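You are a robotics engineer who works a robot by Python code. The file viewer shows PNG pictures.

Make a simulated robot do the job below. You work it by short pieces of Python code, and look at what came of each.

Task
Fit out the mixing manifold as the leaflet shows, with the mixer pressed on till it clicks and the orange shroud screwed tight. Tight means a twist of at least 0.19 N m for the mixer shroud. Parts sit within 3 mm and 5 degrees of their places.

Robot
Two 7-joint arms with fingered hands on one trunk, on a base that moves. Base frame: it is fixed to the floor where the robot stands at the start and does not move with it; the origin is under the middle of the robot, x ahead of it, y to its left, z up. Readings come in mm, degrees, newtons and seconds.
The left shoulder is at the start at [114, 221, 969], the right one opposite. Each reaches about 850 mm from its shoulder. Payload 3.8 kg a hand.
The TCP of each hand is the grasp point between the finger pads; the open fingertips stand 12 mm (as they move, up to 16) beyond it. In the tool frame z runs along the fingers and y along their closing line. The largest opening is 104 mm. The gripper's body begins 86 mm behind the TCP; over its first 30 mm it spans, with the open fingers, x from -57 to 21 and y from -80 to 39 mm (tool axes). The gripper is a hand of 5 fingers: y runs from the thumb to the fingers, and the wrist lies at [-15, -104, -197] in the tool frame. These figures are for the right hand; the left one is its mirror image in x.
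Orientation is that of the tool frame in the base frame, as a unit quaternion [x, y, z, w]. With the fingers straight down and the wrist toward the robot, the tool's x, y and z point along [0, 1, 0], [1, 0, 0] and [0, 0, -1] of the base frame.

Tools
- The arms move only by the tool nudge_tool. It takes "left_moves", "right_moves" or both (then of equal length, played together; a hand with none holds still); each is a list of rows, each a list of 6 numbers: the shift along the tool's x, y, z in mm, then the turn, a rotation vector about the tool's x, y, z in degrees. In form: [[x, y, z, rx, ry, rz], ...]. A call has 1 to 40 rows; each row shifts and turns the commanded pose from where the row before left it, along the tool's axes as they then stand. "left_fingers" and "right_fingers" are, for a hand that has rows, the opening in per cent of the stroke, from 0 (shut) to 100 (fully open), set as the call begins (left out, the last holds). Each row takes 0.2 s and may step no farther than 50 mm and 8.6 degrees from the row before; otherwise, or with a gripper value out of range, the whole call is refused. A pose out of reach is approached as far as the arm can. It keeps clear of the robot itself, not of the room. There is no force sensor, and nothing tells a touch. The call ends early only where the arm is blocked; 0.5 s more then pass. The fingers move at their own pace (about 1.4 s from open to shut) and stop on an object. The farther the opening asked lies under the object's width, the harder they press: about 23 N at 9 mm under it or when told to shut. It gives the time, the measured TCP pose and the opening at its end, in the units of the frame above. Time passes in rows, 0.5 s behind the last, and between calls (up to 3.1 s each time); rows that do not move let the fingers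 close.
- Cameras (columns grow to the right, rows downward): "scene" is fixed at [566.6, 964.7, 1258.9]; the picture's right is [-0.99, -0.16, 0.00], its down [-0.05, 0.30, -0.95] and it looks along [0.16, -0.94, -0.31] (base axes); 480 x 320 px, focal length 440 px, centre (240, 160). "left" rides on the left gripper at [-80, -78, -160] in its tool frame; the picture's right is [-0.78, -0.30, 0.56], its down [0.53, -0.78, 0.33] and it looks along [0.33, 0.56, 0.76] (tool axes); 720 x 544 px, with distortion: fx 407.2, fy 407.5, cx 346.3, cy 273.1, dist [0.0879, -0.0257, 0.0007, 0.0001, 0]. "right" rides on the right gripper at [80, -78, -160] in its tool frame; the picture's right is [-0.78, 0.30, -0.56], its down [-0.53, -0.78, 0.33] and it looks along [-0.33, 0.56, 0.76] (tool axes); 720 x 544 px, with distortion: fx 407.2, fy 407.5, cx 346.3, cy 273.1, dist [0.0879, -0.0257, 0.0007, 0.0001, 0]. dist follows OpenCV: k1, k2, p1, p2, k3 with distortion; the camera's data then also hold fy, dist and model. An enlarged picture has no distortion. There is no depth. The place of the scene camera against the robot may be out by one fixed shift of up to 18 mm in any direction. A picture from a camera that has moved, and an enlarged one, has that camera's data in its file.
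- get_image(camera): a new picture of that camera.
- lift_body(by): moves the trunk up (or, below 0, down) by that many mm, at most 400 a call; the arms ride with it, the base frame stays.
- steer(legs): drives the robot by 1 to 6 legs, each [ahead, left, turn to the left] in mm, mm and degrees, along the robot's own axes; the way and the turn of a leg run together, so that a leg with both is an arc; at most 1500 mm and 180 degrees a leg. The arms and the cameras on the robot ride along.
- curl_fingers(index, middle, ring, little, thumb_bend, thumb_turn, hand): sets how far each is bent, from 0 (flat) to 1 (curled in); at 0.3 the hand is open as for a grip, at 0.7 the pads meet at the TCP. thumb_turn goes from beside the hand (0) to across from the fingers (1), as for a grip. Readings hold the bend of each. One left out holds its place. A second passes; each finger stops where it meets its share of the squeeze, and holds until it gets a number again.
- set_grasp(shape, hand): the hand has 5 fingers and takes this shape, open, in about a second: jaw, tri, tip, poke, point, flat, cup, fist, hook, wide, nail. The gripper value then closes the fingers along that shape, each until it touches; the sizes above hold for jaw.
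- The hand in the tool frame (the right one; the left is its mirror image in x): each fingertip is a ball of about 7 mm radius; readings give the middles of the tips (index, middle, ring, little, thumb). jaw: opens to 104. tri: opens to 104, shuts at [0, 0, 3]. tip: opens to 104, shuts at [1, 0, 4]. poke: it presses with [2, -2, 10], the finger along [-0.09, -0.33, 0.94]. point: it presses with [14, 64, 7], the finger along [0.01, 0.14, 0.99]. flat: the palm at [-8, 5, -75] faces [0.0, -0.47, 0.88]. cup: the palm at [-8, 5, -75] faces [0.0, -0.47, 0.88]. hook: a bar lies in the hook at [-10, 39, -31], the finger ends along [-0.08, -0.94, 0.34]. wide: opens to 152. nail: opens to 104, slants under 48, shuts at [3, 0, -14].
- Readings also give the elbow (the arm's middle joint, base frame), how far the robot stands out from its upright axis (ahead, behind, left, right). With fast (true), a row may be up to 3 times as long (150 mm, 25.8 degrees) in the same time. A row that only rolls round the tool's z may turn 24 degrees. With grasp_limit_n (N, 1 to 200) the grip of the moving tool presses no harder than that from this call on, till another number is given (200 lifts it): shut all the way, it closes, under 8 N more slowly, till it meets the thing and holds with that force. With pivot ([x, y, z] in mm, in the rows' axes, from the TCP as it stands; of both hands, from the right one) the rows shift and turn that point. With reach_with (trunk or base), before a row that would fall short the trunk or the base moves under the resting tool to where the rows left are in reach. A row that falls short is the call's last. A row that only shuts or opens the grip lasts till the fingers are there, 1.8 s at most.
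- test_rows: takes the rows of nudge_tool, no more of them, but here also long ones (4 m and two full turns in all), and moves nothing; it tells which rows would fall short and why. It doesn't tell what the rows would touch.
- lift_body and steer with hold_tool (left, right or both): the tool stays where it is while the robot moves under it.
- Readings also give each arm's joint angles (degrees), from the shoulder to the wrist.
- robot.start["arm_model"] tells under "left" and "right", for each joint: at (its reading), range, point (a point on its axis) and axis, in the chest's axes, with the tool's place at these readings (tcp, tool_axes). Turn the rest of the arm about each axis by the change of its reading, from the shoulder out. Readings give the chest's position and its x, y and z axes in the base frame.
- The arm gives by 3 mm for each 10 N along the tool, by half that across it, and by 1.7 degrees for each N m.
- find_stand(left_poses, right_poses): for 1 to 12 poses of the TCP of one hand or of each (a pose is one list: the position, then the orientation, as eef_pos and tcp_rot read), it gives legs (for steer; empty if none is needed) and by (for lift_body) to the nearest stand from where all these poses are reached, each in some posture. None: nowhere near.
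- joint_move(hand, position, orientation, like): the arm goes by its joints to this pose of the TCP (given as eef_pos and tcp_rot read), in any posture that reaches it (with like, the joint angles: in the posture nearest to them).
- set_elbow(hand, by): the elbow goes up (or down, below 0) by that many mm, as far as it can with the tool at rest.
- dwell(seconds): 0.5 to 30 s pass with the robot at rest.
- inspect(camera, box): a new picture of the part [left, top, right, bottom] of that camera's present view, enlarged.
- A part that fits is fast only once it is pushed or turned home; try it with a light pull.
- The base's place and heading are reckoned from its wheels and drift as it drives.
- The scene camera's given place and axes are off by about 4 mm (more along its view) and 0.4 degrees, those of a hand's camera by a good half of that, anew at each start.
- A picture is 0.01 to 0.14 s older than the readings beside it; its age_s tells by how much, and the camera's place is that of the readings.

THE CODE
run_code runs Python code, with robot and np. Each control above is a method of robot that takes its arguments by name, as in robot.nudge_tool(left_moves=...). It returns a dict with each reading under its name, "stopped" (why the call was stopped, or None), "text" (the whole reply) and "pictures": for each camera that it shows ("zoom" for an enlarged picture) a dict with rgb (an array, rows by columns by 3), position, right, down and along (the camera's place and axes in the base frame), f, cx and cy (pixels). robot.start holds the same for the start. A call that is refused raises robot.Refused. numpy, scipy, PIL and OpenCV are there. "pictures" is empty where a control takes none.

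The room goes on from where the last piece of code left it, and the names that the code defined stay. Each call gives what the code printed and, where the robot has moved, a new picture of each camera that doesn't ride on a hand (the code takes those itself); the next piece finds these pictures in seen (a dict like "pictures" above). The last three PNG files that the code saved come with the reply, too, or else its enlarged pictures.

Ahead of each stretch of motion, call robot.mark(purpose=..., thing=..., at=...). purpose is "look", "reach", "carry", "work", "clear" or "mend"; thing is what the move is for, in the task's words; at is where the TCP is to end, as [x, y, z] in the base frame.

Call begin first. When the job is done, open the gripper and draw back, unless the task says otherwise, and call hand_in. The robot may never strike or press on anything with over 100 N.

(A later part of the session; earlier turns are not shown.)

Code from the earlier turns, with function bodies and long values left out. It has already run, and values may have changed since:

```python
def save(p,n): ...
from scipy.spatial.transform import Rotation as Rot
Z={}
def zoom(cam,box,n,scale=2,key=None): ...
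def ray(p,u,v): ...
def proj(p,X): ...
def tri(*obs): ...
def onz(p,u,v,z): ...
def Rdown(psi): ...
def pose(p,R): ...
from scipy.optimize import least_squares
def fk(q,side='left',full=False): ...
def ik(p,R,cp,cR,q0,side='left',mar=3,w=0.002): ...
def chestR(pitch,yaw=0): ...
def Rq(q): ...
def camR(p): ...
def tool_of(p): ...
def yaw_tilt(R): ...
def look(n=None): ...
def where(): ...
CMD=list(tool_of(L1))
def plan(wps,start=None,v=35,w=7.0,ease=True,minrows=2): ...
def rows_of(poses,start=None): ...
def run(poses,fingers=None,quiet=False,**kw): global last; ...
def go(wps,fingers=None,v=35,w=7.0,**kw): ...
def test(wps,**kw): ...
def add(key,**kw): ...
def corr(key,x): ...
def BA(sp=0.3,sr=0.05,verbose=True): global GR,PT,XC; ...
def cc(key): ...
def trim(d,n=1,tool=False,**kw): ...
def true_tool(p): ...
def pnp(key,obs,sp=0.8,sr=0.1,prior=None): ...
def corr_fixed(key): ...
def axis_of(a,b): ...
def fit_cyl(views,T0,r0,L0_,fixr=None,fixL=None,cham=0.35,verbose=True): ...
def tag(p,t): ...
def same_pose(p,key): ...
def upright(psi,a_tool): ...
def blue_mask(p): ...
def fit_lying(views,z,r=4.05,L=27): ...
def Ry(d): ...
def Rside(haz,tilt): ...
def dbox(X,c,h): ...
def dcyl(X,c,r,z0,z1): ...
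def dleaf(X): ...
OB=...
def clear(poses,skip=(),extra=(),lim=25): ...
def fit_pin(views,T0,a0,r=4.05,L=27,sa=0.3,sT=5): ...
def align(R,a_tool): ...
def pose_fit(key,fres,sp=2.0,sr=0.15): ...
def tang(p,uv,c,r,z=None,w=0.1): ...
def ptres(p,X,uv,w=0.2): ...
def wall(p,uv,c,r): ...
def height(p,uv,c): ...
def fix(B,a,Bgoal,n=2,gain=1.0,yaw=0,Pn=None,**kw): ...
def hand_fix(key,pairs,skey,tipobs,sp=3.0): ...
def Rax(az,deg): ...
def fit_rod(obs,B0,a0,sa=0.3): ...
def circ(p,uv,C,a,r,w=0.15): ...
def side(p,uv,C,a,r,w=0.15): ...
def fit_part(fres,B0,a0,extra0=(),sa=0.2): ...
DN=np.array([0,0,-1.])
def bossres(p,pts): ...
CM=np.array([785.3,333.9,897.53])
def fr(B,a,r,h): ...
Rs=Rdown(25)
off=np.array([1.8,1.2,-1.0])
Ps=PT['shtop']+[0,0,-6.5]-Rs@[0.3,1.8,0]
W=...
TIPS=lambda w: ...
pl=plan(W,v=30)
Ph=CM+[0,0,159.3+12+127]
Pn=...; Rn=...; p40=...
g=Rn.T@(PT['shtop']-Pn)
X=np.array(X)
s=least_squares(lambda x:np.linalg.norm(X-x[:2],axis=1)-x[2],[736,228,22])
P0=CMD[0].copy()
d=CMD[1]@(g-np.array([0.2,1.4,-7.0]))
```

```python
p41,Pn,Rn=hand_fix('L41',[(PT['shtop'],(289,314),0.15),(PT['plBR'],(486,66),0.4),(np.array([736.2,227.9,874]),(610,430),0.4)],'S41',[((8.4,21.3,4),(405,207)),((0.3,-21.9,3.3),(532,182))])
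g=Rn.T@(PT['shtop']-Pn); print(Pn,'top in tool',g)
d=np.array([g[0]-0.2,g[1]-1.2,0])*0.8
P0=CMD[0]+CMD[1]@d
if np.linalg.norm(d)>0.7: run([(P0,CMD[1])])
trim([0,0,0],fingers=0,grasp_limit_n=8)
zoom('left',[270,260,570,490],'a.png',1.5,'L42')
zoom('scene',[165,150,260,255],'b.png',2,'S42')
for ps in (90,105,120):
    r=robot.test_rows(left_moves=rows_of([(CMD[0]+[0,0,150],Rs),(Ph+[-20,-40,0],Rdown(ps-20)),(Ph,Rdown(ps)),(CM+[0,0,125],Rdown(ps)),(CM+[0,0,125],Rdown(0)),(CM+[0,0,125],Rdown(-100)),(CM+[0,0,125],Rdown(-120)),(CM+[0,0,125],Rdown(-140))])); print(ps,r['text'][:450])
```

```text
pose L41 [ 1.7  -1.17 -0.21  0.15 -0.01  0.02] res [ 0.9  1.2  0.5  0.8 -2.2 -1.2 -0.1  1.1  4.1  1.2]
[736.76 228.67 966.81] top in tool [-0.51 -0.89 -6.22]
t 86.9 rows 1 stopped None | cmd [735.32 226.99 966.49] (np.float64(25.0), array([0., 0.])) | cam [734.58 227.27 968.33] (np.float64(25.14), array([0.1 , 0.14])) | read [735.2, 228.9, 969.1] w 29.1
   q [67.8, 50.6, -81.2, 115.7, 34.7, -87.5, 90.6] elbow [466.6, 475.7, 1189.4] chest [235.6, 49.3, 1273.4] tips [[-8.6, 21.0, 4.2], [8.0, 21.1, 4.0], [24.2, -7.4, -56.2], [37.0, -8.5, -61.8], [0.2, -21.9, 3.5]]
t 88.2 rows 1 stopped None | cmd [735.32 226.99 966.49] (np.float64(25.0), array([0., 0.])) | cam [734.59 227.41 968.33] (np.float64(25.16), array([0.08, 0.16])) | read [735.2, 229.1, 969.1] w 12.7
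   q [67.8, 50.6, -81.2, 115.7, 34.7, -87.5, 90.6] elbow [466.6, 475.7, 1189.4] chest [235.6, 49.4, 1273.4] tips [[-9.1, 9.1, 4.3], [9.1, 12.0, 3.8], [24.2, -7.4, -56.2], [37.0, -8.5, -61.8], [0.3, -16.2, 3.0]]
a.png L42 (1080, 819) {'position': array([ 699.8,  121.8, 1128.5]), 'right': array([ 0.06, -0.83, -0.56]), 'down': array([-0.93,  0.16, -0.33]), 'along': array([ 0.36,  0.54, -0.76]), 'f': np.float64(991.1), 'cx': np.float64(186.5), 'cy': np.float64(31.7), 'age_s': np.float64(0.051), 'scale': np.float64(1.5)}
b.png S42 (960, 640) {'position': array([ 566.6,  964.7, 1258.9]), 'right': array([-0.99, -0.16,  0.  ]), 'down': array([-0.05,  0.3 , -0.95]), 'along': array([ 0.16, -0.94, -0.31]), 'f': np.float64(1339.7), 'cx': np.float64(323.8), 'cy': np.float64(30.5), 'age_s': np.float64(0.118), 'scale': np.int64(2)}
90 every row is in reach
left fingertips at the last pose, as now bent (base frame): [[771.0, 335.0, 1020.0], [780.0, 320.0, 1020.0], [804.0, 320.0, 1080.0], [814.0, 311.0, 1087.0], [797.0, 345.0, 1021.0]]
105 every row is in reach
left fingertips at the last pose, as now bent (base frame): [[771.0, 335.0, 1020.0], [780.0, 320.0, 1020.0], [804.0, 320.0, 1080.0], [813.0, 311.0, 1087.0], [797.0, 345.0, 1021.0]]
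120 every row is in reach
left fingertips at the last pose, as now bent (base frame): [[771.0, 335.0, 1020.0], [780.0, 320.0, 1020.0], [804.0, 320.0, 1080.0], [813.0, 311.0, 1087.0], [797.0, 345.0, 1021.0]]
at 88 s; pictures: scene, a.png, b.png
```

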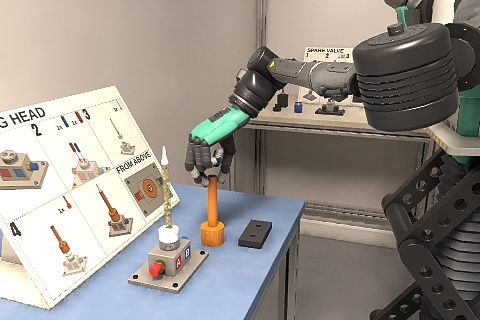

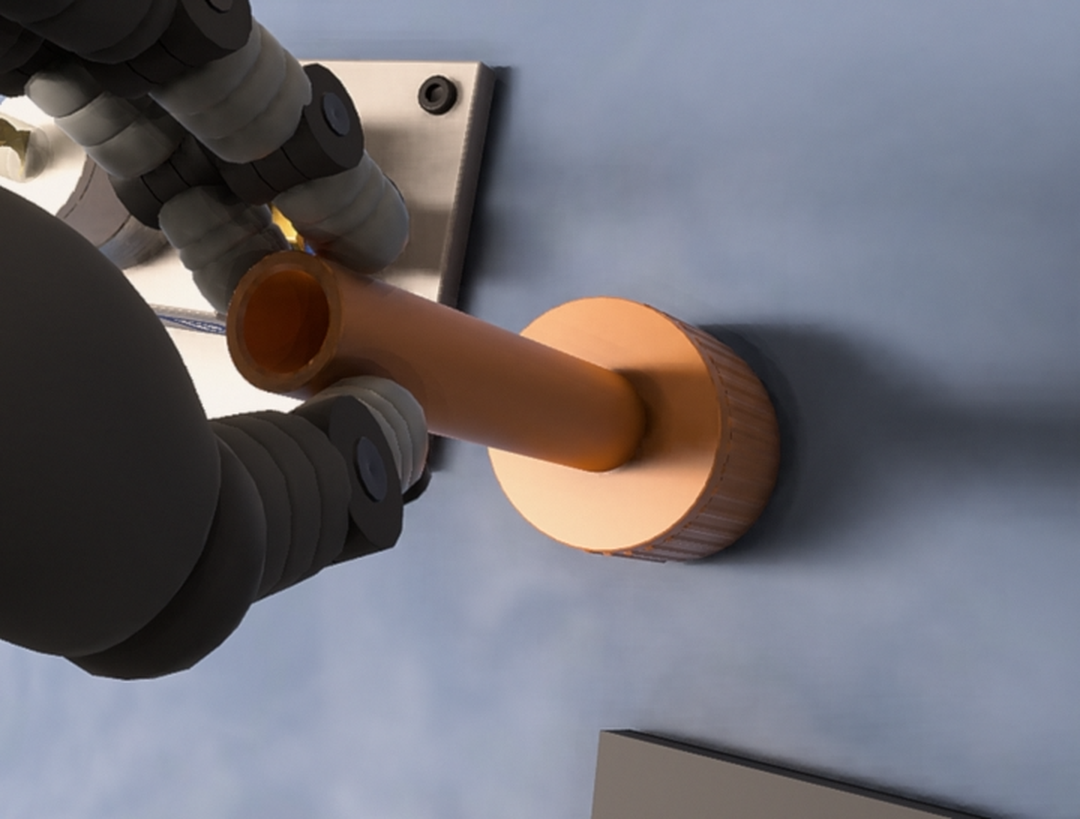

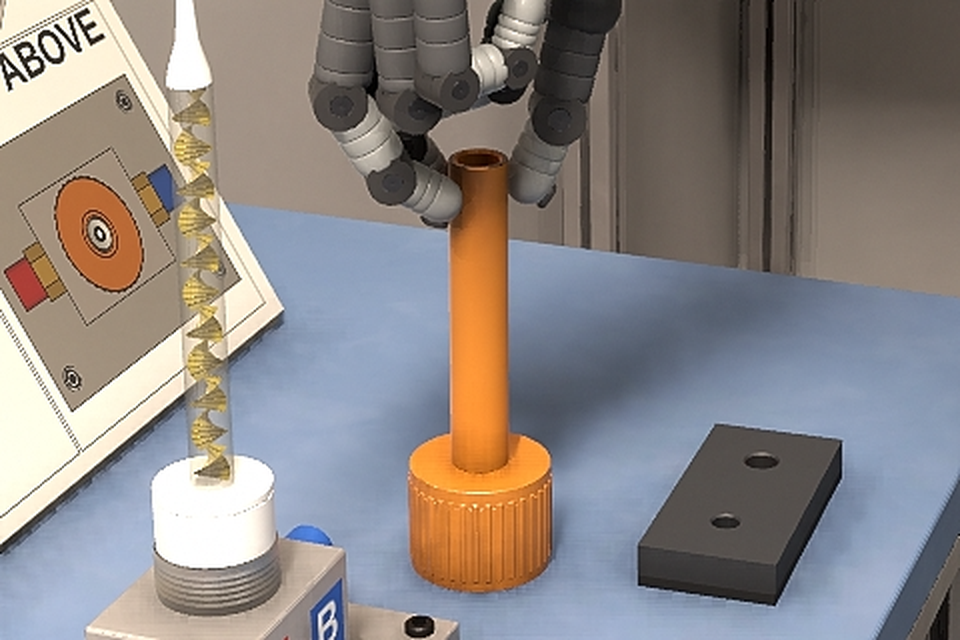

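```python
OB.pop('shr')
b_t=np.array([0.3,0.0,128.0])
Rh=Rdown(100); off=np.array([1.5,1.0,-1.0]); Pi=CM+[0,0,159.5+12]-Rh@b_t+off
W=[(CMD[0]+[0,0,50],Rdown(32)),(CMD[0]+[6,12,160],Rdown(62)),(Pi+[-22,-48,8],Rdown(88)),(Pi+[-2,-5,6],Rh),(Pi,Rh)]
pl=[(CMD[0]+[0,0,6],CMD[1])]; pl+=plan(W,start=pl[0],v=32,w=7.5); clear(pl,extra=[((0,0,111),28)],lim=30)
print([np.round(P_+R_@b_t) for P_,R_ in pl])
robot.mark(purpose='carry',thing='orange shroud',at=[785,334,1026])
run(pl)
zoom('left',[270,260,600,510],'a.png',1.5,'L43')
zoom('scene',[120,100,210,175],'b.png',2,'S43')
zoom('scene',[80,20,280,260],'c.png',2,'S43w')
```

```text
rows 14 near: [(-6.1, ('table', 'x0'), 0), (0.0, ('mix', 'x0'), 13), (22.1, ('rack', 'x0'), 0), (24.6, ('plate', 'x0'), 0)]
[array([735., 227., 844.]), array([735., 227., 856.]), array([735., 227., 879.]), array([735., 228., 907.]), array([736., 229., 935.]), array([738., 233., 961.]), array([740., 237., 986.]), array([ 743.,  242., 1010.]), array([ 748.,  252., 1039.]), array([ 755.,  267., 1063.]), array([ 763.,  284., 1076.]), array([ 775.,  308., 1076.]), array([ 784.,  328., 1074.]), array([ 787.,  335., 1068.])]
t 91.7 rows 14 stopped None | cmd [ 787.1   334.95 1196.03] (np.float64(100.0), array([0., 0.])) | cam [ 787.81  333.21 1196.05] (np.float64(100.09), array([ 0.13, -0.22])) | read [785.2, 334.3, 1198.1] w 11.4
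   q [123.9, 30.6, -119.7, 74.2, 92.1, -112.3, 130.6] elbow [506.0, 401.5, 1400.9] chest [235.1, 50.0, 1274.9] tips [[-7.8, 9.4, 2.5], [7.9, 11.0, 4.2], [24.9, -3.7, -66.0], [36.8, -6.5, -70.7], [0.0, -15.7, 3.1]]
a.png L43 (1080, 819) {'position': array([ 880. ,  273.1, 1357. ]), 'right': array([ 0.82, -0.16, -0.55]), 'down': array([-0.39, -0.86, -0.33]), 'along': array([-0.42,  0.49, -0.76]), 'f': np.float64(908.6), 'cx': np.float64(169.7), 'cy': np.float64(31.0), 'age_s': np.float64(0.023), 'scale': np.float64(1.5)}
b.png S43 (960, 640) {'position': array([ 566.6,  964.7, 1258.9]), 'right': array([-0.99, -0.16,  0.  ]), 'down': array([-0.05,  0.3 , -0.95]), 'along': array([ 0.16, -0.94, -0.31]), 'f': np.float64(1875.6), 'cx': np.float64(560.0), 'cy': np.float64(256.0), 'age_s': np.float64(0.089), 'scale': np.int64(2)}
c.png S43w (960, 640) {'position': array([ 566.6,  964.7, 1258.9]), 'right': array([-0.99, -0.16,  0.  ]), 'down': array([-0.05,  0.3 , -0.95]), 'along': array([ 0.16, -0.94, -0.31]), 'f': np.float64(586.1), 'cx': np.float64(320.0), 'cy': np.float64(186.7), 'age_s': np.float64(0.089), 'scale': np.int64(2)}
at 92 s; pictures: scene, a.png, b.png, c.png
```

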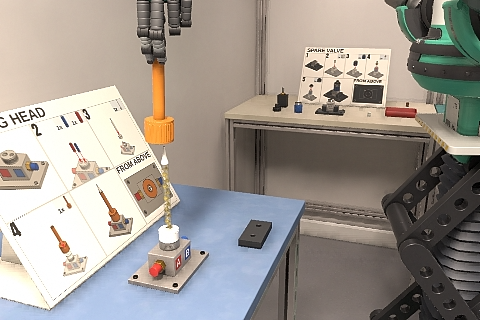

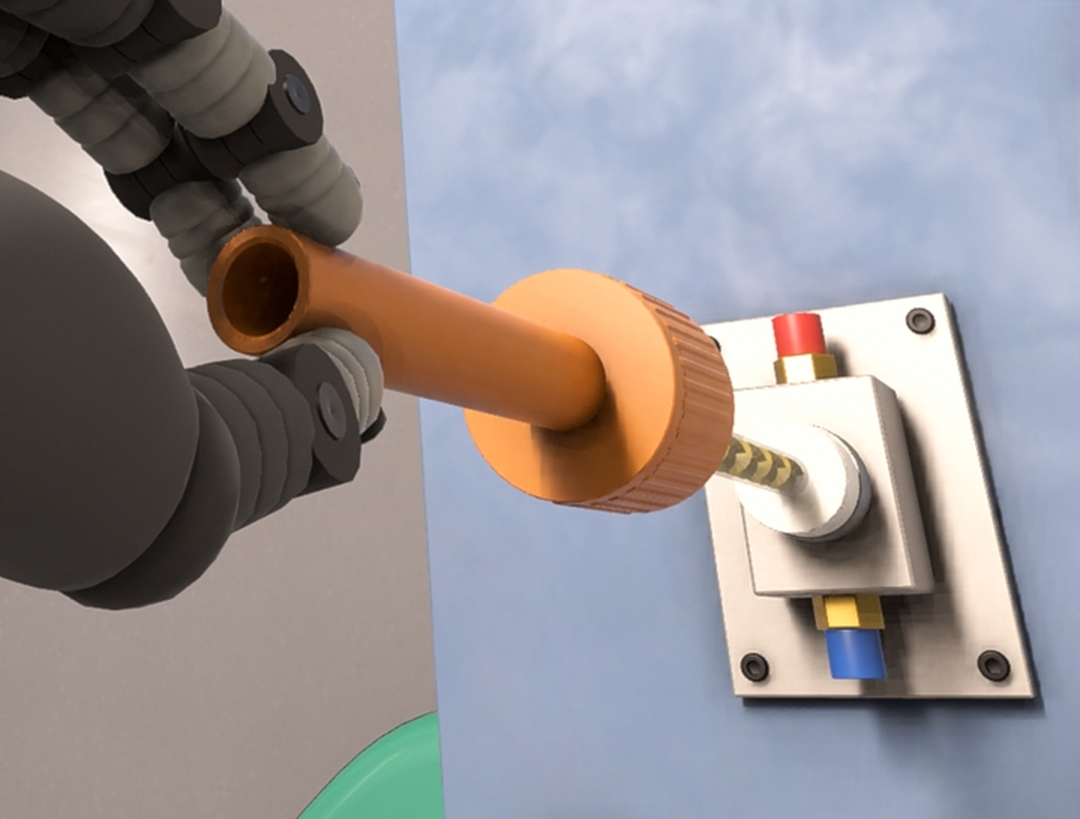

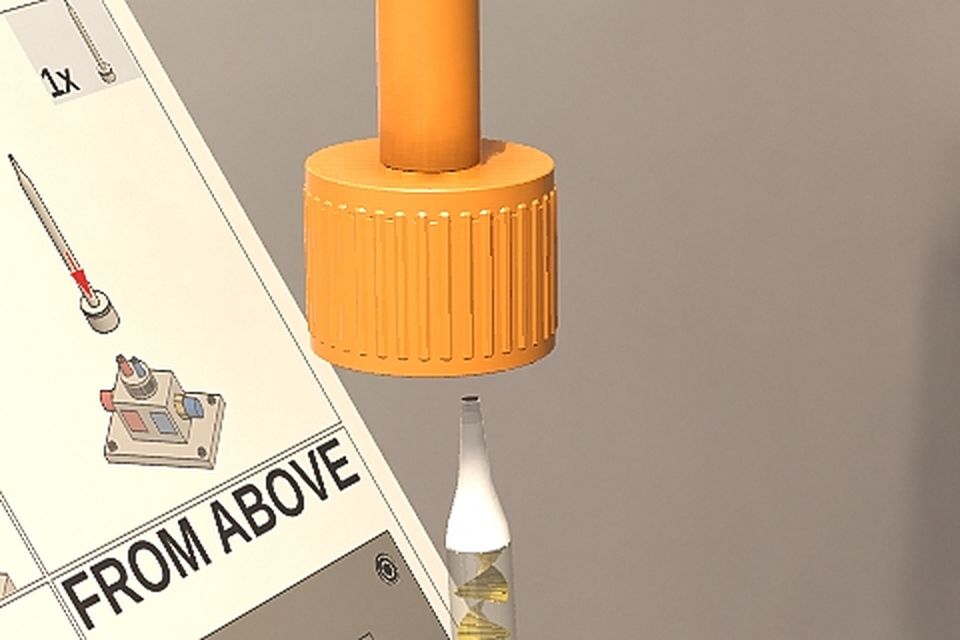

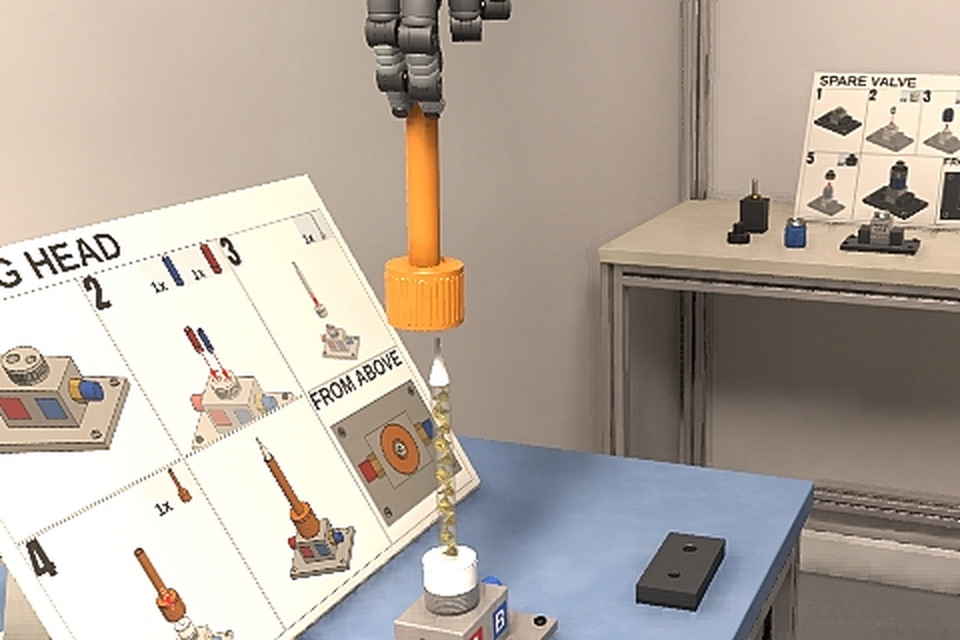

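```python
p43=pose_fit('L43',lambda p:ptres(p,PT['plBL'],(944,293),.5)+ptres(p,PT['plBR'],(1034,696),.5)+ptres(p,PT['plFR'],(735,695),.5)+ptres(p,PT['blkBR'],(915,592),.5)+ptres(p,PT['blkFR'],(755,595),.5)+ptres(p,PT['blkBL'],(871,376),.5),sp=2.5)
s43=tag(corr_fixed('S43'),'S'); s43w=tag(corr_fixed('S43w'),'S'); Pn,Rn=true_tool(p43)
print('tip',height(s43,(469,398),CM))
def fr(B,a,h):
    res=ptres(p43,B-a*133.4,(260,289),.2)
    for uv in [(560,268),(500,293),(464,412),(490,465),(565,504),(630,482),(677,385),(650,308)]: res+=circ(p43,uv,B-a*h,a,21.96,.25)
    for uv in [(376,20),(379,150),(478,20),(480,150)]: res+=side(s43,uv,B,a,9,.25)
    for uv in [(304,168),(555,165),(430,191),(350,144),(500,141)]: res+=circ(s43,uv,B-a*h,a,21.96,.25)
    for uv in [(430,377),(350,369),(520,369)]: res+=circ(s43,uv,B,a,21.96,.3)
    for uv in [(406,125),(438,125)]: res+=side(s43w,uv,B,a,9,.6)
    return res+[(h-34.3)/.5]
B,a=fit_part(fr,CM+[0,0,170],DN,(34.3,)); print('foot',B-CM,'top',B-133.4*a-CM,'tilt',np.degrees(a[:2]),'tool',Rn.T@(B-Pn),Rn.T@(B-133.4*a-Pn),'off',CMD[0]-Pn)
```

```text
pose L43 [-0.82  0.39  0.38 -0.05  0.05  0.03] res [-0.8  0.2  0.   1.1  0.1  0.8 -0.3 -1.6  0.2 -0.5  0.7  0. ]
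tip (np.float64(159.83), array([0.47, 0.17]))
part res [ 0.9 -0.1 -0.1  1.2  1.   1.1  1.9  0.3  0.1 -0.3  0.4  0.3 -1.3 -1.2  1.8  0.2 -0.1 -1.  -0.1 -0.4 -0.4  0.9 -0.4 -0.6 -1.2] [33.71]
foot [  6.35   0.55 169.89] top [  0.84   0.29 303.18] tilt [2.37 0.11] tool [ -4.65   0.69 129.04] [ 0.73  0.73 -4.25] off [ 0.1   1.38 -0.43]
at 92 s; pictures: none, as the robot has not moved
```

```python
CA=CM+[0.25,0.1,0]
def fixposes(B,a,Bgoals,Pn,yaw=0,nrot=2):
    rv=(Rot.from_euler('z',yaw,degrees=True)*Rot.from_rotvec(np.cross(a,DN))).as_rotvec(); P0,R0_=CMD[0].copy(),CMD[1].copy(); out=[]
    for i,Bg in enumerate(Bgoals):
        f=min(1,(i+1)/nrot); Ri_=Rot.from_rotvec(rv*f).as_matrix(); Bi=np.r_[(B+(Bg-B)*f)[:2],Bg[2]]
        out.append((Bi+Ri_@(Pn-B)+(P0-Pn),Ri_@R0_))
    return out
run(fixposes(B,a,[CA+[0,0,z] for z in (167,160,148,135,125)],Pn))
zoom('left',[270,260,600,510],'a.png',1.5,'L44')
zoom('scene',[120,125,210,200],'b.png',2,'S44')
zoom('scene',[100,60,240,260],'c.png',2,'S44w')
```

```text
t 93.1 rows 5 stopped None | cmd [ 786.33  334.75 1151.22] (np.float64(99.99), array([-2.37, -0.11])) | cam [ 786.79  331.41 1151.13] (np.float64(100.02), array([-1.84, -0.11])) | read [784.3, 333.9, 1152.9] w 10.3
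   q [120.5, 30.3, -121.7, 75.1, 92.6, -109.4, 132.4] elbow [514.3, 399.3, 1387.6] chest [234.7, 50.5, 1272.4] tips [[-7.9, 10.3, 3.7], [7.9, 11.0, 4.2], [24.9, -3.7, -66.0], [36.8, -6.5, -70.7], [0.0, -15.7, 3.1]]
a.png L44 (1080, 819) {'position': array([ 884.4,  270.9, 1308.7]), 'right': array([ 0.8 , -0.16, -0.58]), 'down': array([-0.4 , -0.86, -0.32]), 'along': array([-0.45,  0.49, -0.75]), 'f': np.float64(908.6), 'cx': np.float64(169.7), 'cy': np.float64(31.0), 'age_s': np.float64(0.052), 'scale': np.float64(1.5)}
b.png S44 (960, 640) {'position': array([ 566.6,  964.7, 1258.9]), 'right': array([-0.99, -0.16,  0.  ]), 'down': array([-0.05,  0.3 , -0.95]), 'along': array([ 0.16, -0.94, -0.31]), 'f': np.float64(1875.6), 'cx': np.float64(560.0), 'cy': np.float64(149.3), 'age_s': np.float64(0.085), 'scale': np.int64(2)}
c.png S44w (960, 640) {'position': array([ 566.6,  964.7, 1258.9]), 'right': array([-0.99, -0.16,  0.  ]), 'down': array([-0.05,  0.3 , -0.95]), 'along': array([ 0.16, -0.94, -0.31]), 'f': np.float64(703.4), 'cx': np.float64(352.0), 'cy': np.float64(160.0), 'age_s': np.float64(0.085), 'scale': np.int64(2)}
at 93 s; pictures: scene, a.png, b.png, c.png
```

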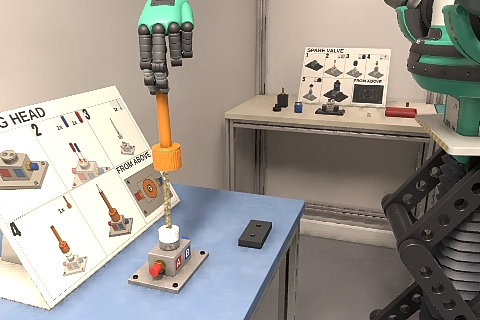

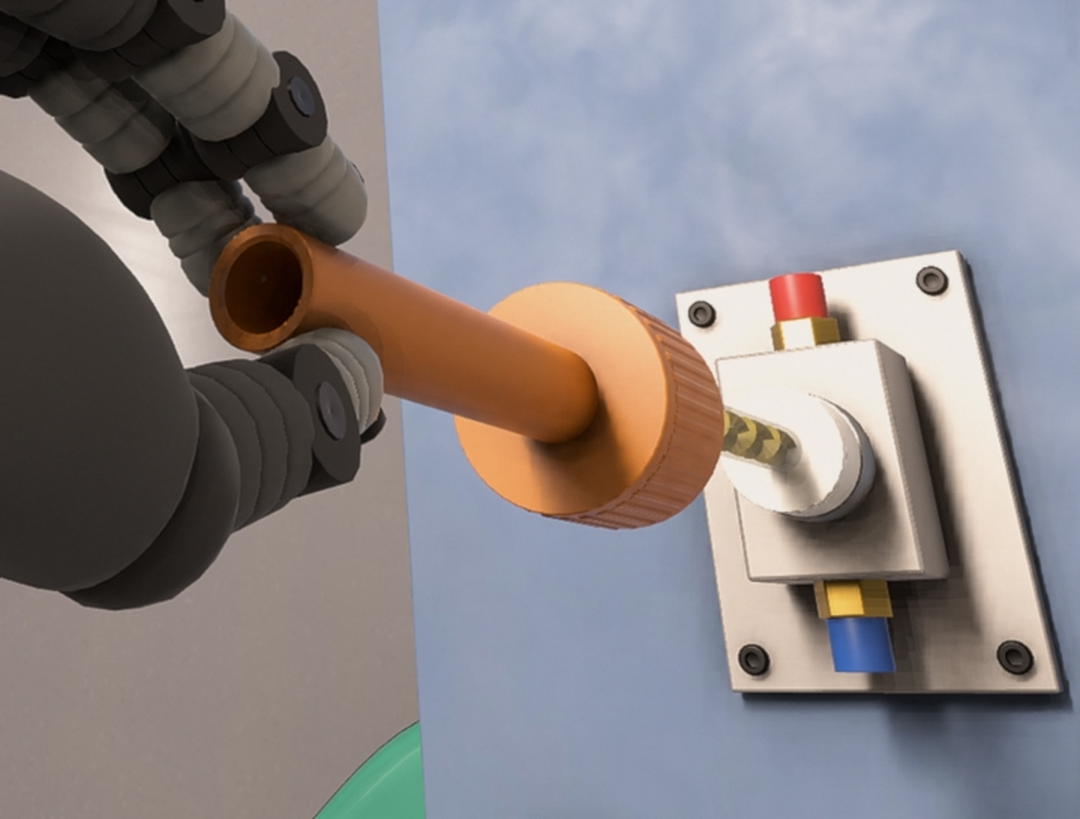

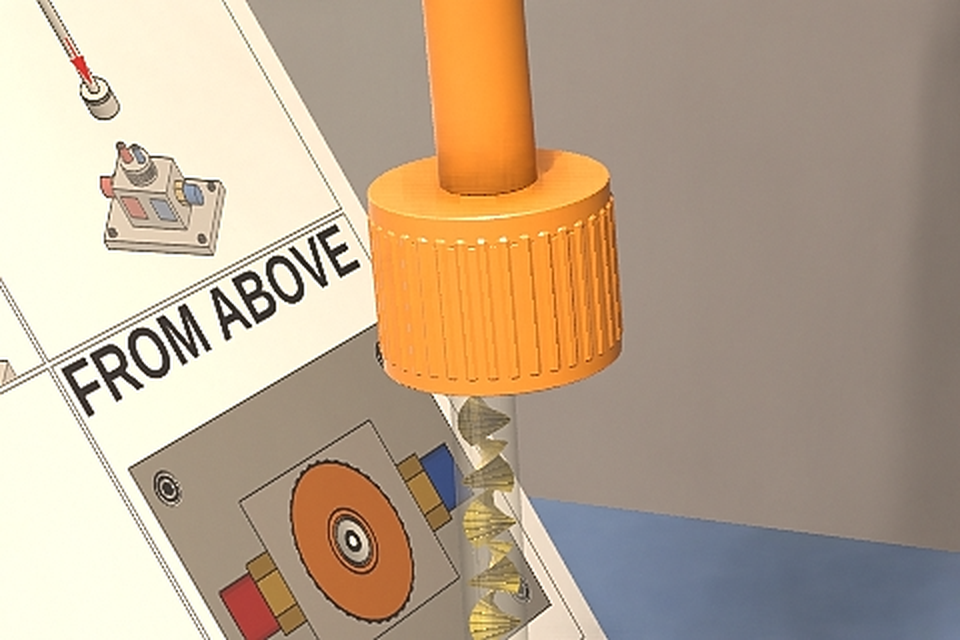

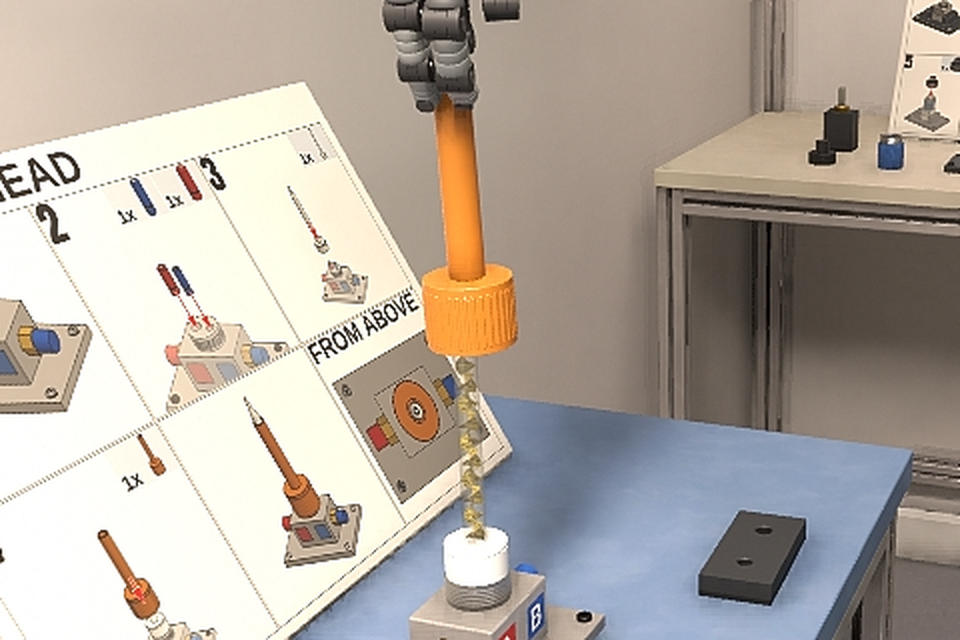

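```python
p44=pose_fit('L44',lambda p:ptres(p,PT['plBL'],(957,250),.5)+ptres(p,PT['plBR'],(1061,691),.5)+ptres(p,PT['plFR'],(733,690),.5)+ptres(p,PT['plFL'],(676,294),.5)+ptres(p,PT['blkBR'],(925,577),.5)+ptres(p,PT['blkFR'],(749,580),.5)+ptres(p,PT['blkBL'],(875,340),.5),sp=2.5)
s44=tag(corr_fixed('S44'),'S'); s44w=tag(corr_fixed('S44w'),'S'); Pn,Rn=true_tool(p44)
def fr(B,a,h):
    res=ptres(p44,B-a*133.4,(263,287),.2)
    for uv in [(553,282),(492,307),(455,420),(481,478),(553,517),(621,494),(667,397),(641,320)]: res+=circ(p44,uv,B-a*h,a,21.96,.25)
    for uv in [(426,20),(438,170),(525,20),(536,170)]: res+=side(s44,uv,B,a,9,.25)
    for uv in [(367,198),(610,175),(490,217),(420,161),(550,149)]: res+=circ(s44,uv,B-a*h,a,21.96,.25)
    for uv in [(495,396),(420,390),(585,380)]: res+=circ(s44,uv,B,a,21.96,.3)
    for uv in [(436,120),(473,120)]: res+=side(s44w,uv,B,a,9,.6)
    return res+[(h-33.9)/.5]
B,a=fit_part(fr,CM+[0,0,125],DN,(34,)); print('foot',B-CA,'bore mouth',B-31*a-CA,'top',B-133.4*a-CA,'tilt',np.degrees(a[:2]),'tool',Rn.T@(B-Pn),Rn.T@(B-133.4*a-Pn),'off',CMD[0]-Pn)
```

```text
pose L44 [-1.45  0.98  0.66 -0.06  0.05  0.04] res [-0.1  0.  -0.3  0.9  0.   0.9 -0.2  0.4 -0.6 -2.1  0.4 -0.1  0.6 -0.2]
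part res [-0.4  0.1 -0.2  0.4 -1.  -0.4  1.  -0.7 -0.8  0.4 -1.3 -0.4 -0.4 -1.   1.1  0.6 -0.1 -0.4  0.9 -0.2 -0.8  0.6 -1.  -0.4 -0.2] [33.81]
foot [ -3.29  -3.35 125.76] bore mouth [ -2.61  -2.82 156.75] top [ -0.35  -1.07 259.11] tilt [-1.26 -0.98] tool [ -0.89  -1.52 128.58] [ 0.21  0.59 -4.8 ] off [ 0.97  2.38 -0.61]
at 93 s; pictures: none, as the robot has not moved
```

```python
run(fixposes(B,a,[CA+[0,0,z] for z in (122,116,108,98,84,66,48,34,24)],Pn))
zoom('left',[270,260,600,510],'a.png',1.5,'L45')
zoom('scene',[130,185,214,255],'b.png',2,'S45')
zoom('scene',[100,90,240,260],'c.png',2,'S45w')
```

```text
t 95.2 rows 9 stopped None | cmd [ 786.78  335.9  1049.51] (np.float64(100.01), array([-1.1 ,  0.87])) | cam [ 786.24  332.68 1050.44] (np.float64(100.09), array([-0.96,  0.53])) | read [784.9, 334.0, 1052.1] w 10.3
   q [111.6, 30.6, -124.4, 77.9, 88.6, -100.6, 139.6] elbow [524.9, 399.9, 1345.5] chest [235.0, 50.3, 1272.4] tips [[-7.9, 10.3, 3.7], [7.9, 11.0, 4.2], [24.9, -3.7, -66.0], [36.8, -6.5, -70.7], [0.0, -15.7, 3.1]]
a.png L45 (1080, 819) {'position': array([ 881.5,  270.5, 1208.8]), 'right': array([ 0.81, -0.15, -0.57]), 'down': array([-0.4 , -0.85, -0.33]), 'along': array([-0.44,  0.5 , -0.75]), 'f': np.float64(908.6), 'cx': np.float64(169.7), 'cy': np.float64(31.0), 'age_s': np.float64(0.028), 'scale': np.float64(1.5)}
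b.png S45 (960, 640) {'position': array([ 566.6,  964.7, 1258.9]), 'right': array([-0.99, -0.16,  0.  ]), 'down': array([-0.05,  0.3 , -0.95]), 'along': array([ 0.16, -0.94, -0.31]), 'f': np.float64(2009.6), 'cx': np.float64(550.9), 'cy': np.float64(-114.3), 'age_s': np.float64(0.094), 'scale': np.int64(2)}
c.png S45w (960, 640) {'position': array([ 566.6,  964.7, 1258.9]), 'right': array([-0.99, -0.16,  0.  ]), 'down': array([-0.05,  0.3 , -0.95]), 'along': array([ 0.16, -0.94, -0.31]), 'f': np.float64(827.5), 'cx': np.float64(371.8), 'cy': np.float64(131.8), 'age_s': np.float64(0.094), 'scale': np.int64(2)}
at 95 s; pictures: scene, a.png, b.png, c.png
```

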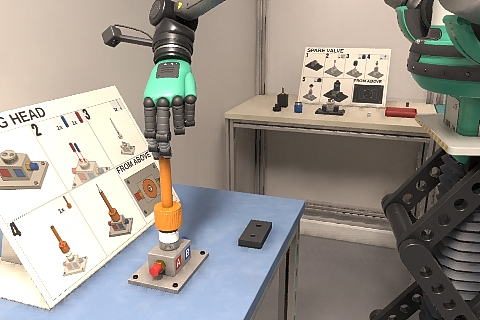

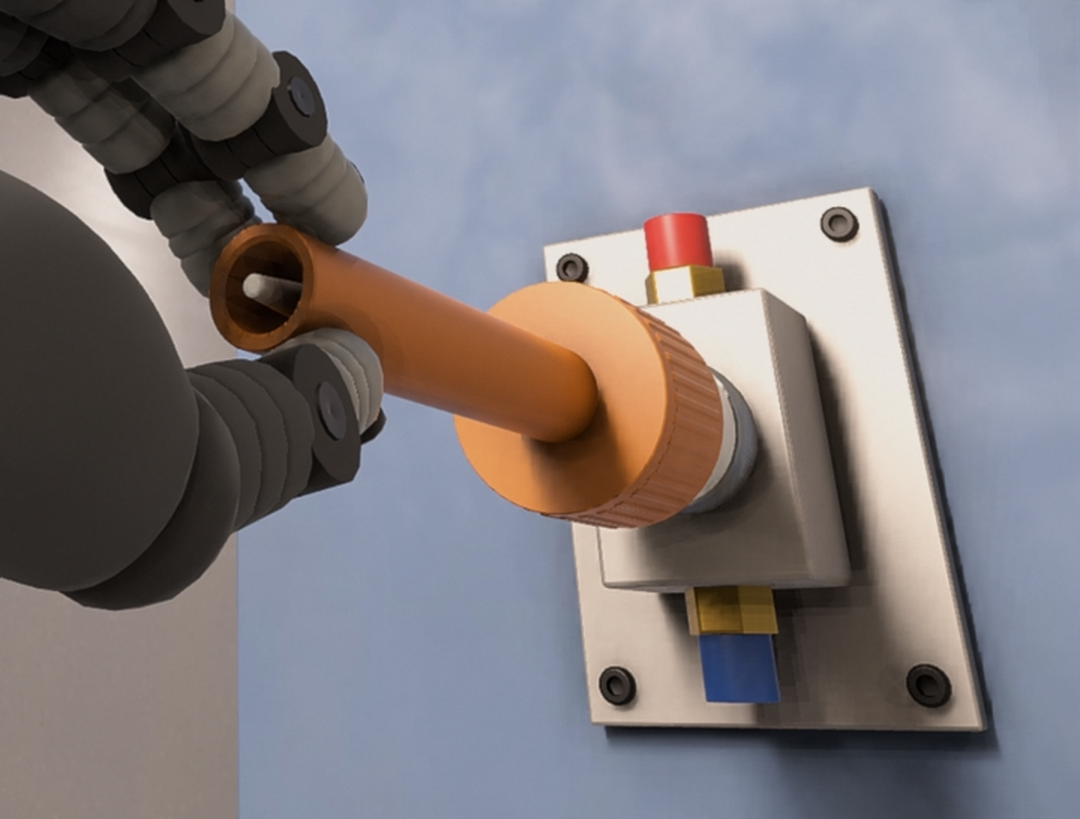

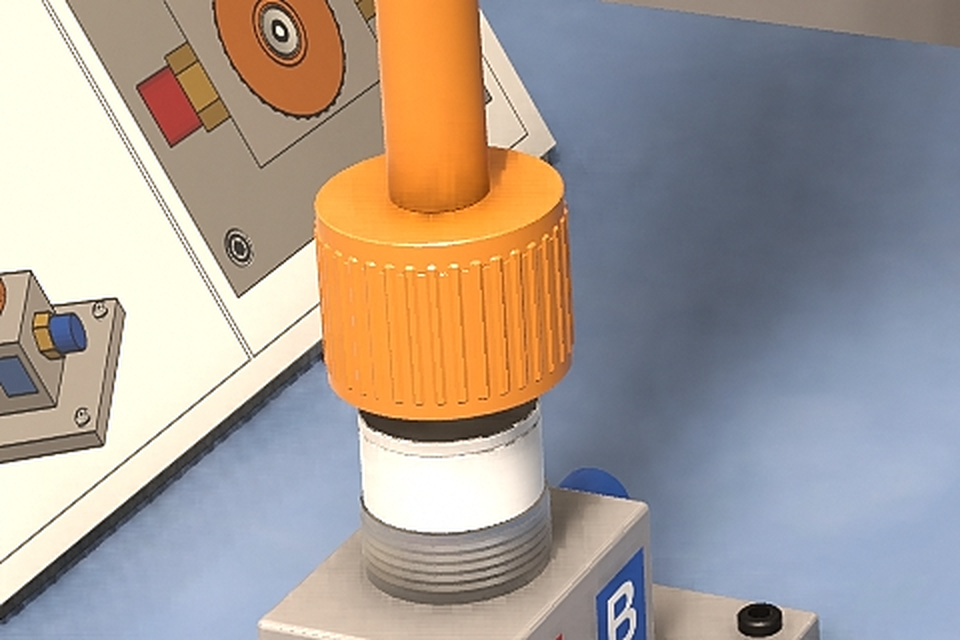

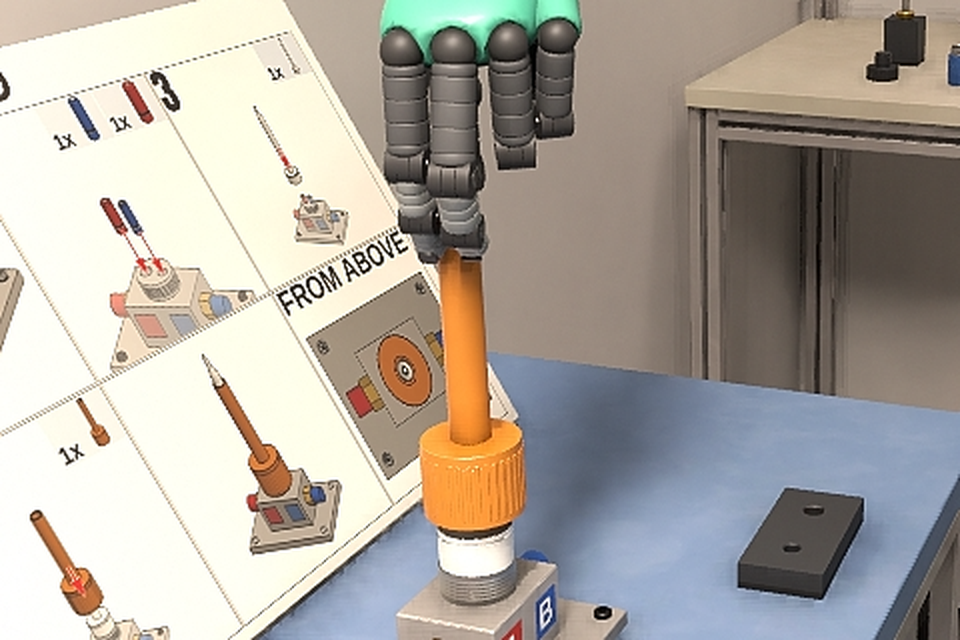

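```python
def nut_h(key,uv,r=21.96,h=33.85):
    """foot height over the boss top from the front of the nut's top rim"""
    p=corr_fixed(key); o,d=ray(p,*uv); A=d[:2]@d[:2];Bq=2*(o[:2]-CA[:2])@d[:2];C=(o[:2]-CA[:2])@(o[:2]-CA[:2])-r*r
    t=(-Bq-np.sqrt(Bq*Bq-4*A*C))/(2*A); return round((o+t*d)[2]-h-897.53,2)
print(nut_h('S45',(440,245)),nut_h('S45',(450,421),h=0.3))
P0=CMD[0].copy(); run([(P0+[0,0,-z],CMD[1]) for z in (4,9,15,21,25,27)])
zoom('left',[270,260,600,510],'a.png',1.5,'L46')
zoom('scene',[137,208,203,256],'b.png',2,'S46')
```

```text
24.93 24.75
t 96.9 rows 6 stopped None | cmd [ 786.78  335.9  1022.51] (np.float64(100.01), array([-1.1 ,  0.87])) | cam [ 787.59  334.86 1024.37] (np.float64(100.06), array([-0.99,  0.5 ])) | read [785.8, 335.7, 1025.3] w 10.4
   q [109.0, 29.7, -125.8, 76.9, 88.1, -97.7, 140.7] elbow [535.6, 397.2, 1333.4] chest [235.5, 50.5, 1275.5] tips [[-8.8, 11.0, 4.1], [8.5, 9.6, 4.0], [24.9, -3.7, -66.0], [36.8, -6.5, -70.7], [-1.2, -15.3, 2.8]]
a.png L46 (1080, 819) {'position': array([ 882.9,  272.7, 1182.7]), 'right': array([ 0.81, -0.15, -0.57]), 'down': array([-0.4 , -0.85, -0.33]), 'along': array([-0.44,  0.5 , -0.75]), 'f': np.float64(908.6), 'cx': np.float64(169.7), 'cy': np.float64(31.0), 'age_s': np.float64(0.039), 'scale': np.float64(1.5)}
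b.png S46 (960, 640) {'position': array([ 566.6,  964.7, 1258.9]), 'right': array([-0.99, -0.16,  0.  ]), 'down': array([-0.05,  0.3 , -0.95]), 'along': array([ 0.16, -0.94, -0.31]), 'f': np.float64(2930.6), 'cx': np.float64(706.7), 'cy': np.float64(-320.0), 'age_s': np.float64(0.072), 'scale': np.int64(2)}
at 97 s; pictures: scene, a.png, b.png
```

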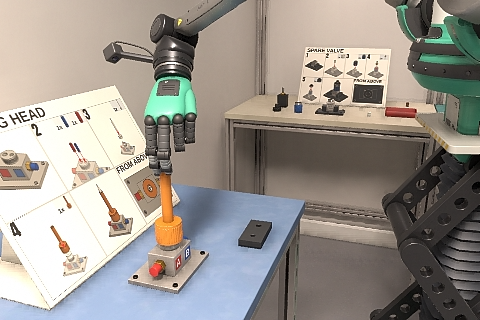

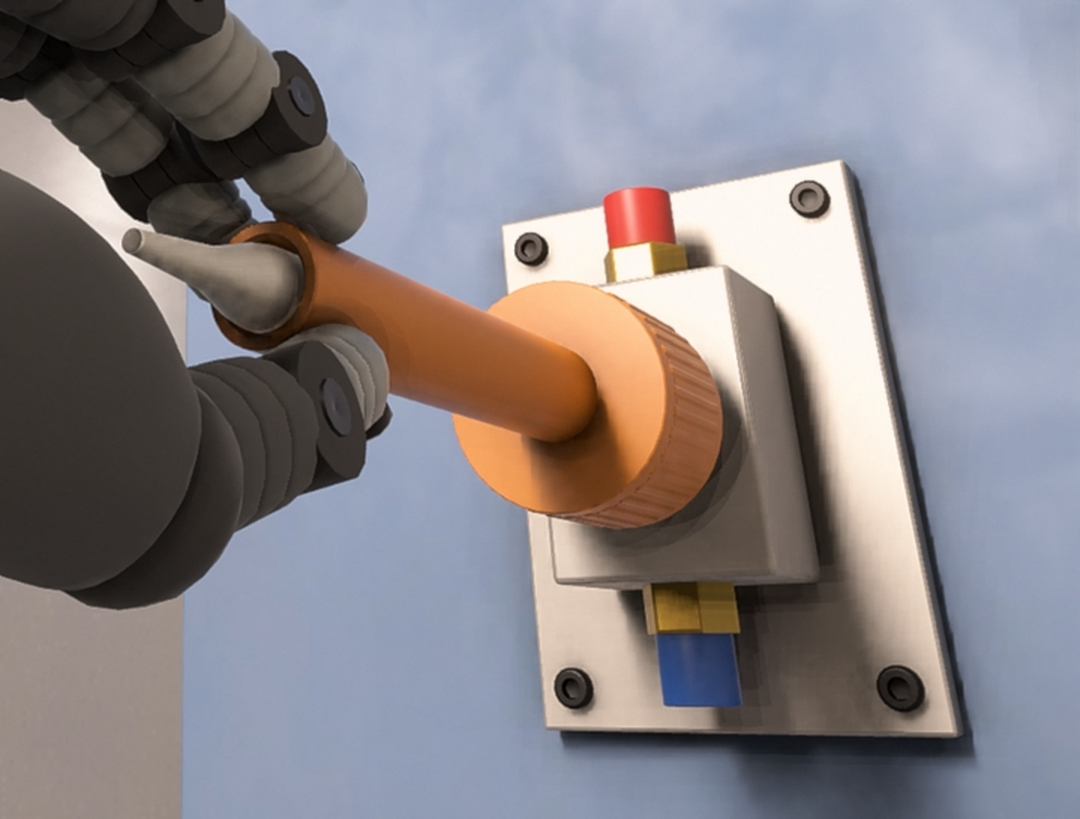

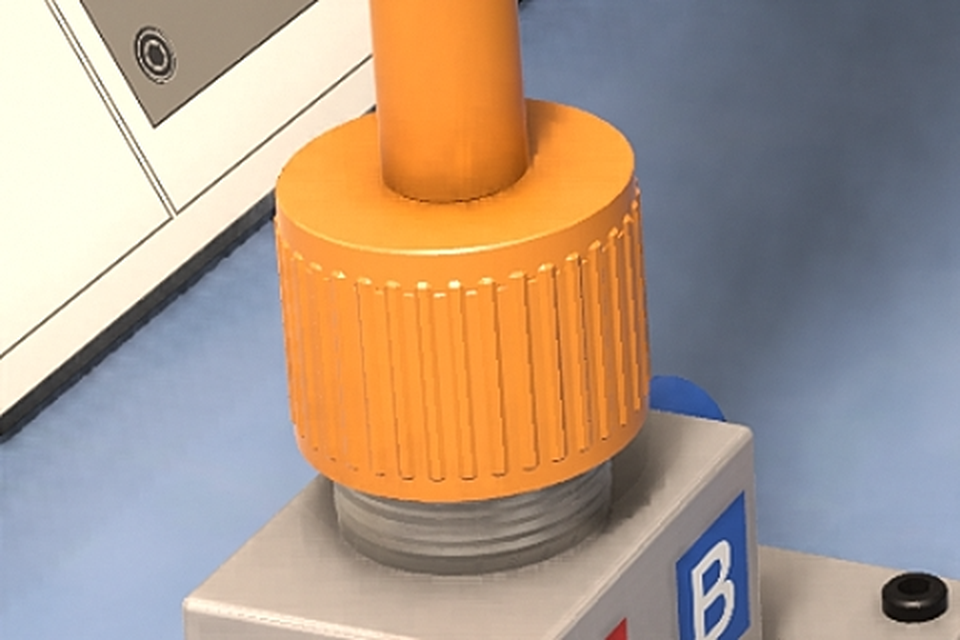

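```python
def nut_auto(key,n='b.png'):
    p=zoom('scene',[137,208,203,256],n,2,key); im=np.asarray(p['rgb']).astype(float)
    o=(im[...,0]-im[...,2])/(im.sum(2)+1); vs=[]
    for u in range(228,240):
        col=o[200:310,u]; i=np.where(col>0.17)[0]; i=i[np.r_[True,np.diff(i)==1].cumprod().astype(bool)].max()
        vs.append(200+i+(col[i]-0.17)/(col[i]-col[i+1])+0.5)
    h=nut_h(key,(467,2*np.mean(vs)),h=0.3); print('nut foot',h); return h
import io,contextlib
_z=zoom
def zoom(*a,**k):
    with contextlib.redirect_stdout(io.StringIO()): return _z(*a,**k)
nut_auto('S46')
P0=CMD[0].copy(); run([(P0+[-0.5,-0.5,-z],CMD[1]) for z in (2,4,6)])
nut_auto('S47'); zoom('left',[270,260,600,510],'a.png',1.5,'L47')
```

```text
nut foot -1.55
t 97.8 rows 3 stopped None | cmd [ 786.28  335.4  1016.51] (np.float64(100.01), array([-1.1 ,  0.87])) | cam [ 786.24  331.85 1020.89] (np.float64(100.18), array([-0.89,  0.68])) | read [782.9, 335.5, 1022.0] w 10.8
   q [108.4, 29.7, -125.7, 76.9, 87.8, -97.4, 141.1] elbow [532.8, 398.2, 1332.8] chest [234.4, 48.3, 1275.1] tips [[-8.8, 11.0, 4.1], [8.5, 10.3, 2.4], [24.9, -3.7, -66.0], [36.8, -6.5, -70.7], [-1.2, -15.3, 2.8]]
nut foot -4.43
at 98 s; pictures: scene, b.png, a.png
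```

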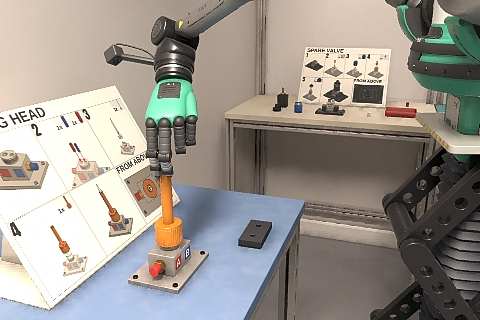

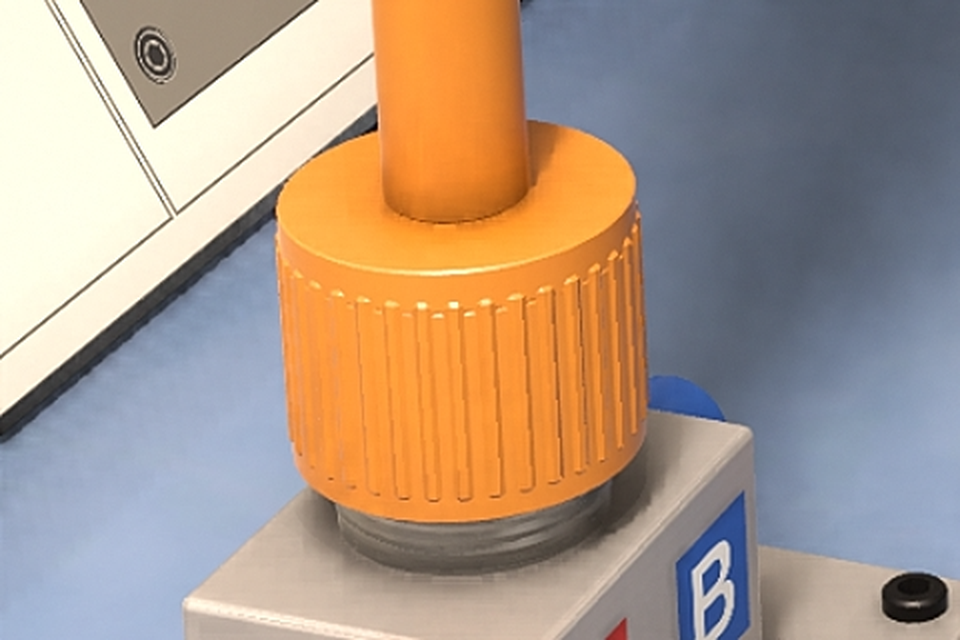

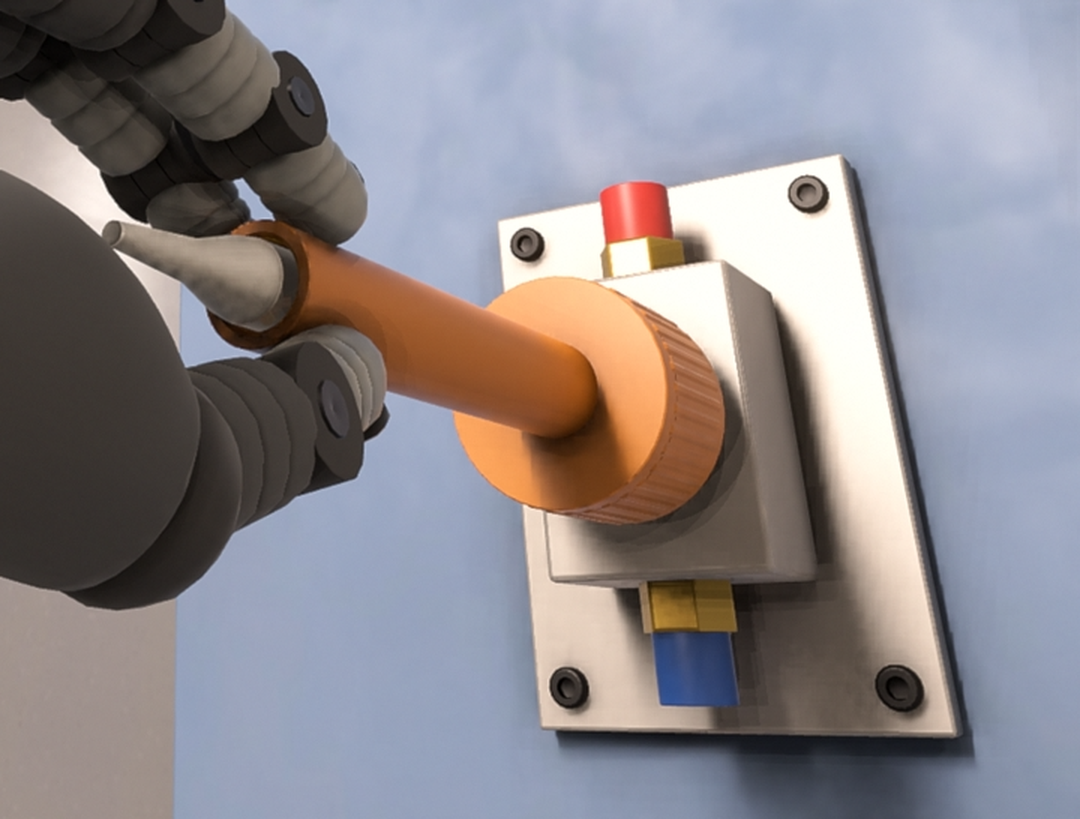

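```python
def roll(psi1,dz=0,dxy=(0,0),step=15,**kw):
    psi0=yaw_tilt(CMD[1])[0]; D=psi1-psi0
    n=max(2,int(np.ceil(abs(D)/step))+1); wt=np.ones(n); wt[[0,-1]]=0.5; f=np.cumsum(wt)/wt.sum(); P0=CMD[0].copy()
    return [(P0+np.r_[dxy,dz]*x,Rdown(psi0+D*x)) for x in f]
robot.mark(purpose='work',thing='orange shroud screwed on',at=[785,334,1012])
first=[(CMD[0]+[0,0,0.5],Rdown(97))]
sv=list(CMD); CMD[0],CMD[1]=first[0]; rest=roll(0,dz=-0.8,dxy=(0.5,-0.3)); CMD[0],CMD[1]=sv
run(first+rest)
nut_auto('S48'); zoom('left',[270,260,600,510],'a.png',1.5,'L48')
```

```text
t 100.0 rows 9 stopped None | cmd [ 786.78  335.1  1016.21] (np.float64(0.0), array([0., 0.])) | cam [ 785.22  335.62 1019.15] (np.float64(-0.0), array([ 0.29, -0.1 ])) | read [785.9, 335.5, 1019.4] w 11.6
   q [111.5, 64.7, -122.5, 106.5, 63.0, -47.2, 54.6] elbow [417.4, 523.0, 1307.0] chest [234.2, 48.7, 1275.0] tips [[-8.5, 9.9, 3.8], [9.2, 7.7, 1.6], [24.9, -3.7, -66.0], [36.8, -6.5, -70.7], [-0.4, -15.9, 2.7]]
nut foot -4.84
at 100 s; pictures: scene, b.png, a.png
```

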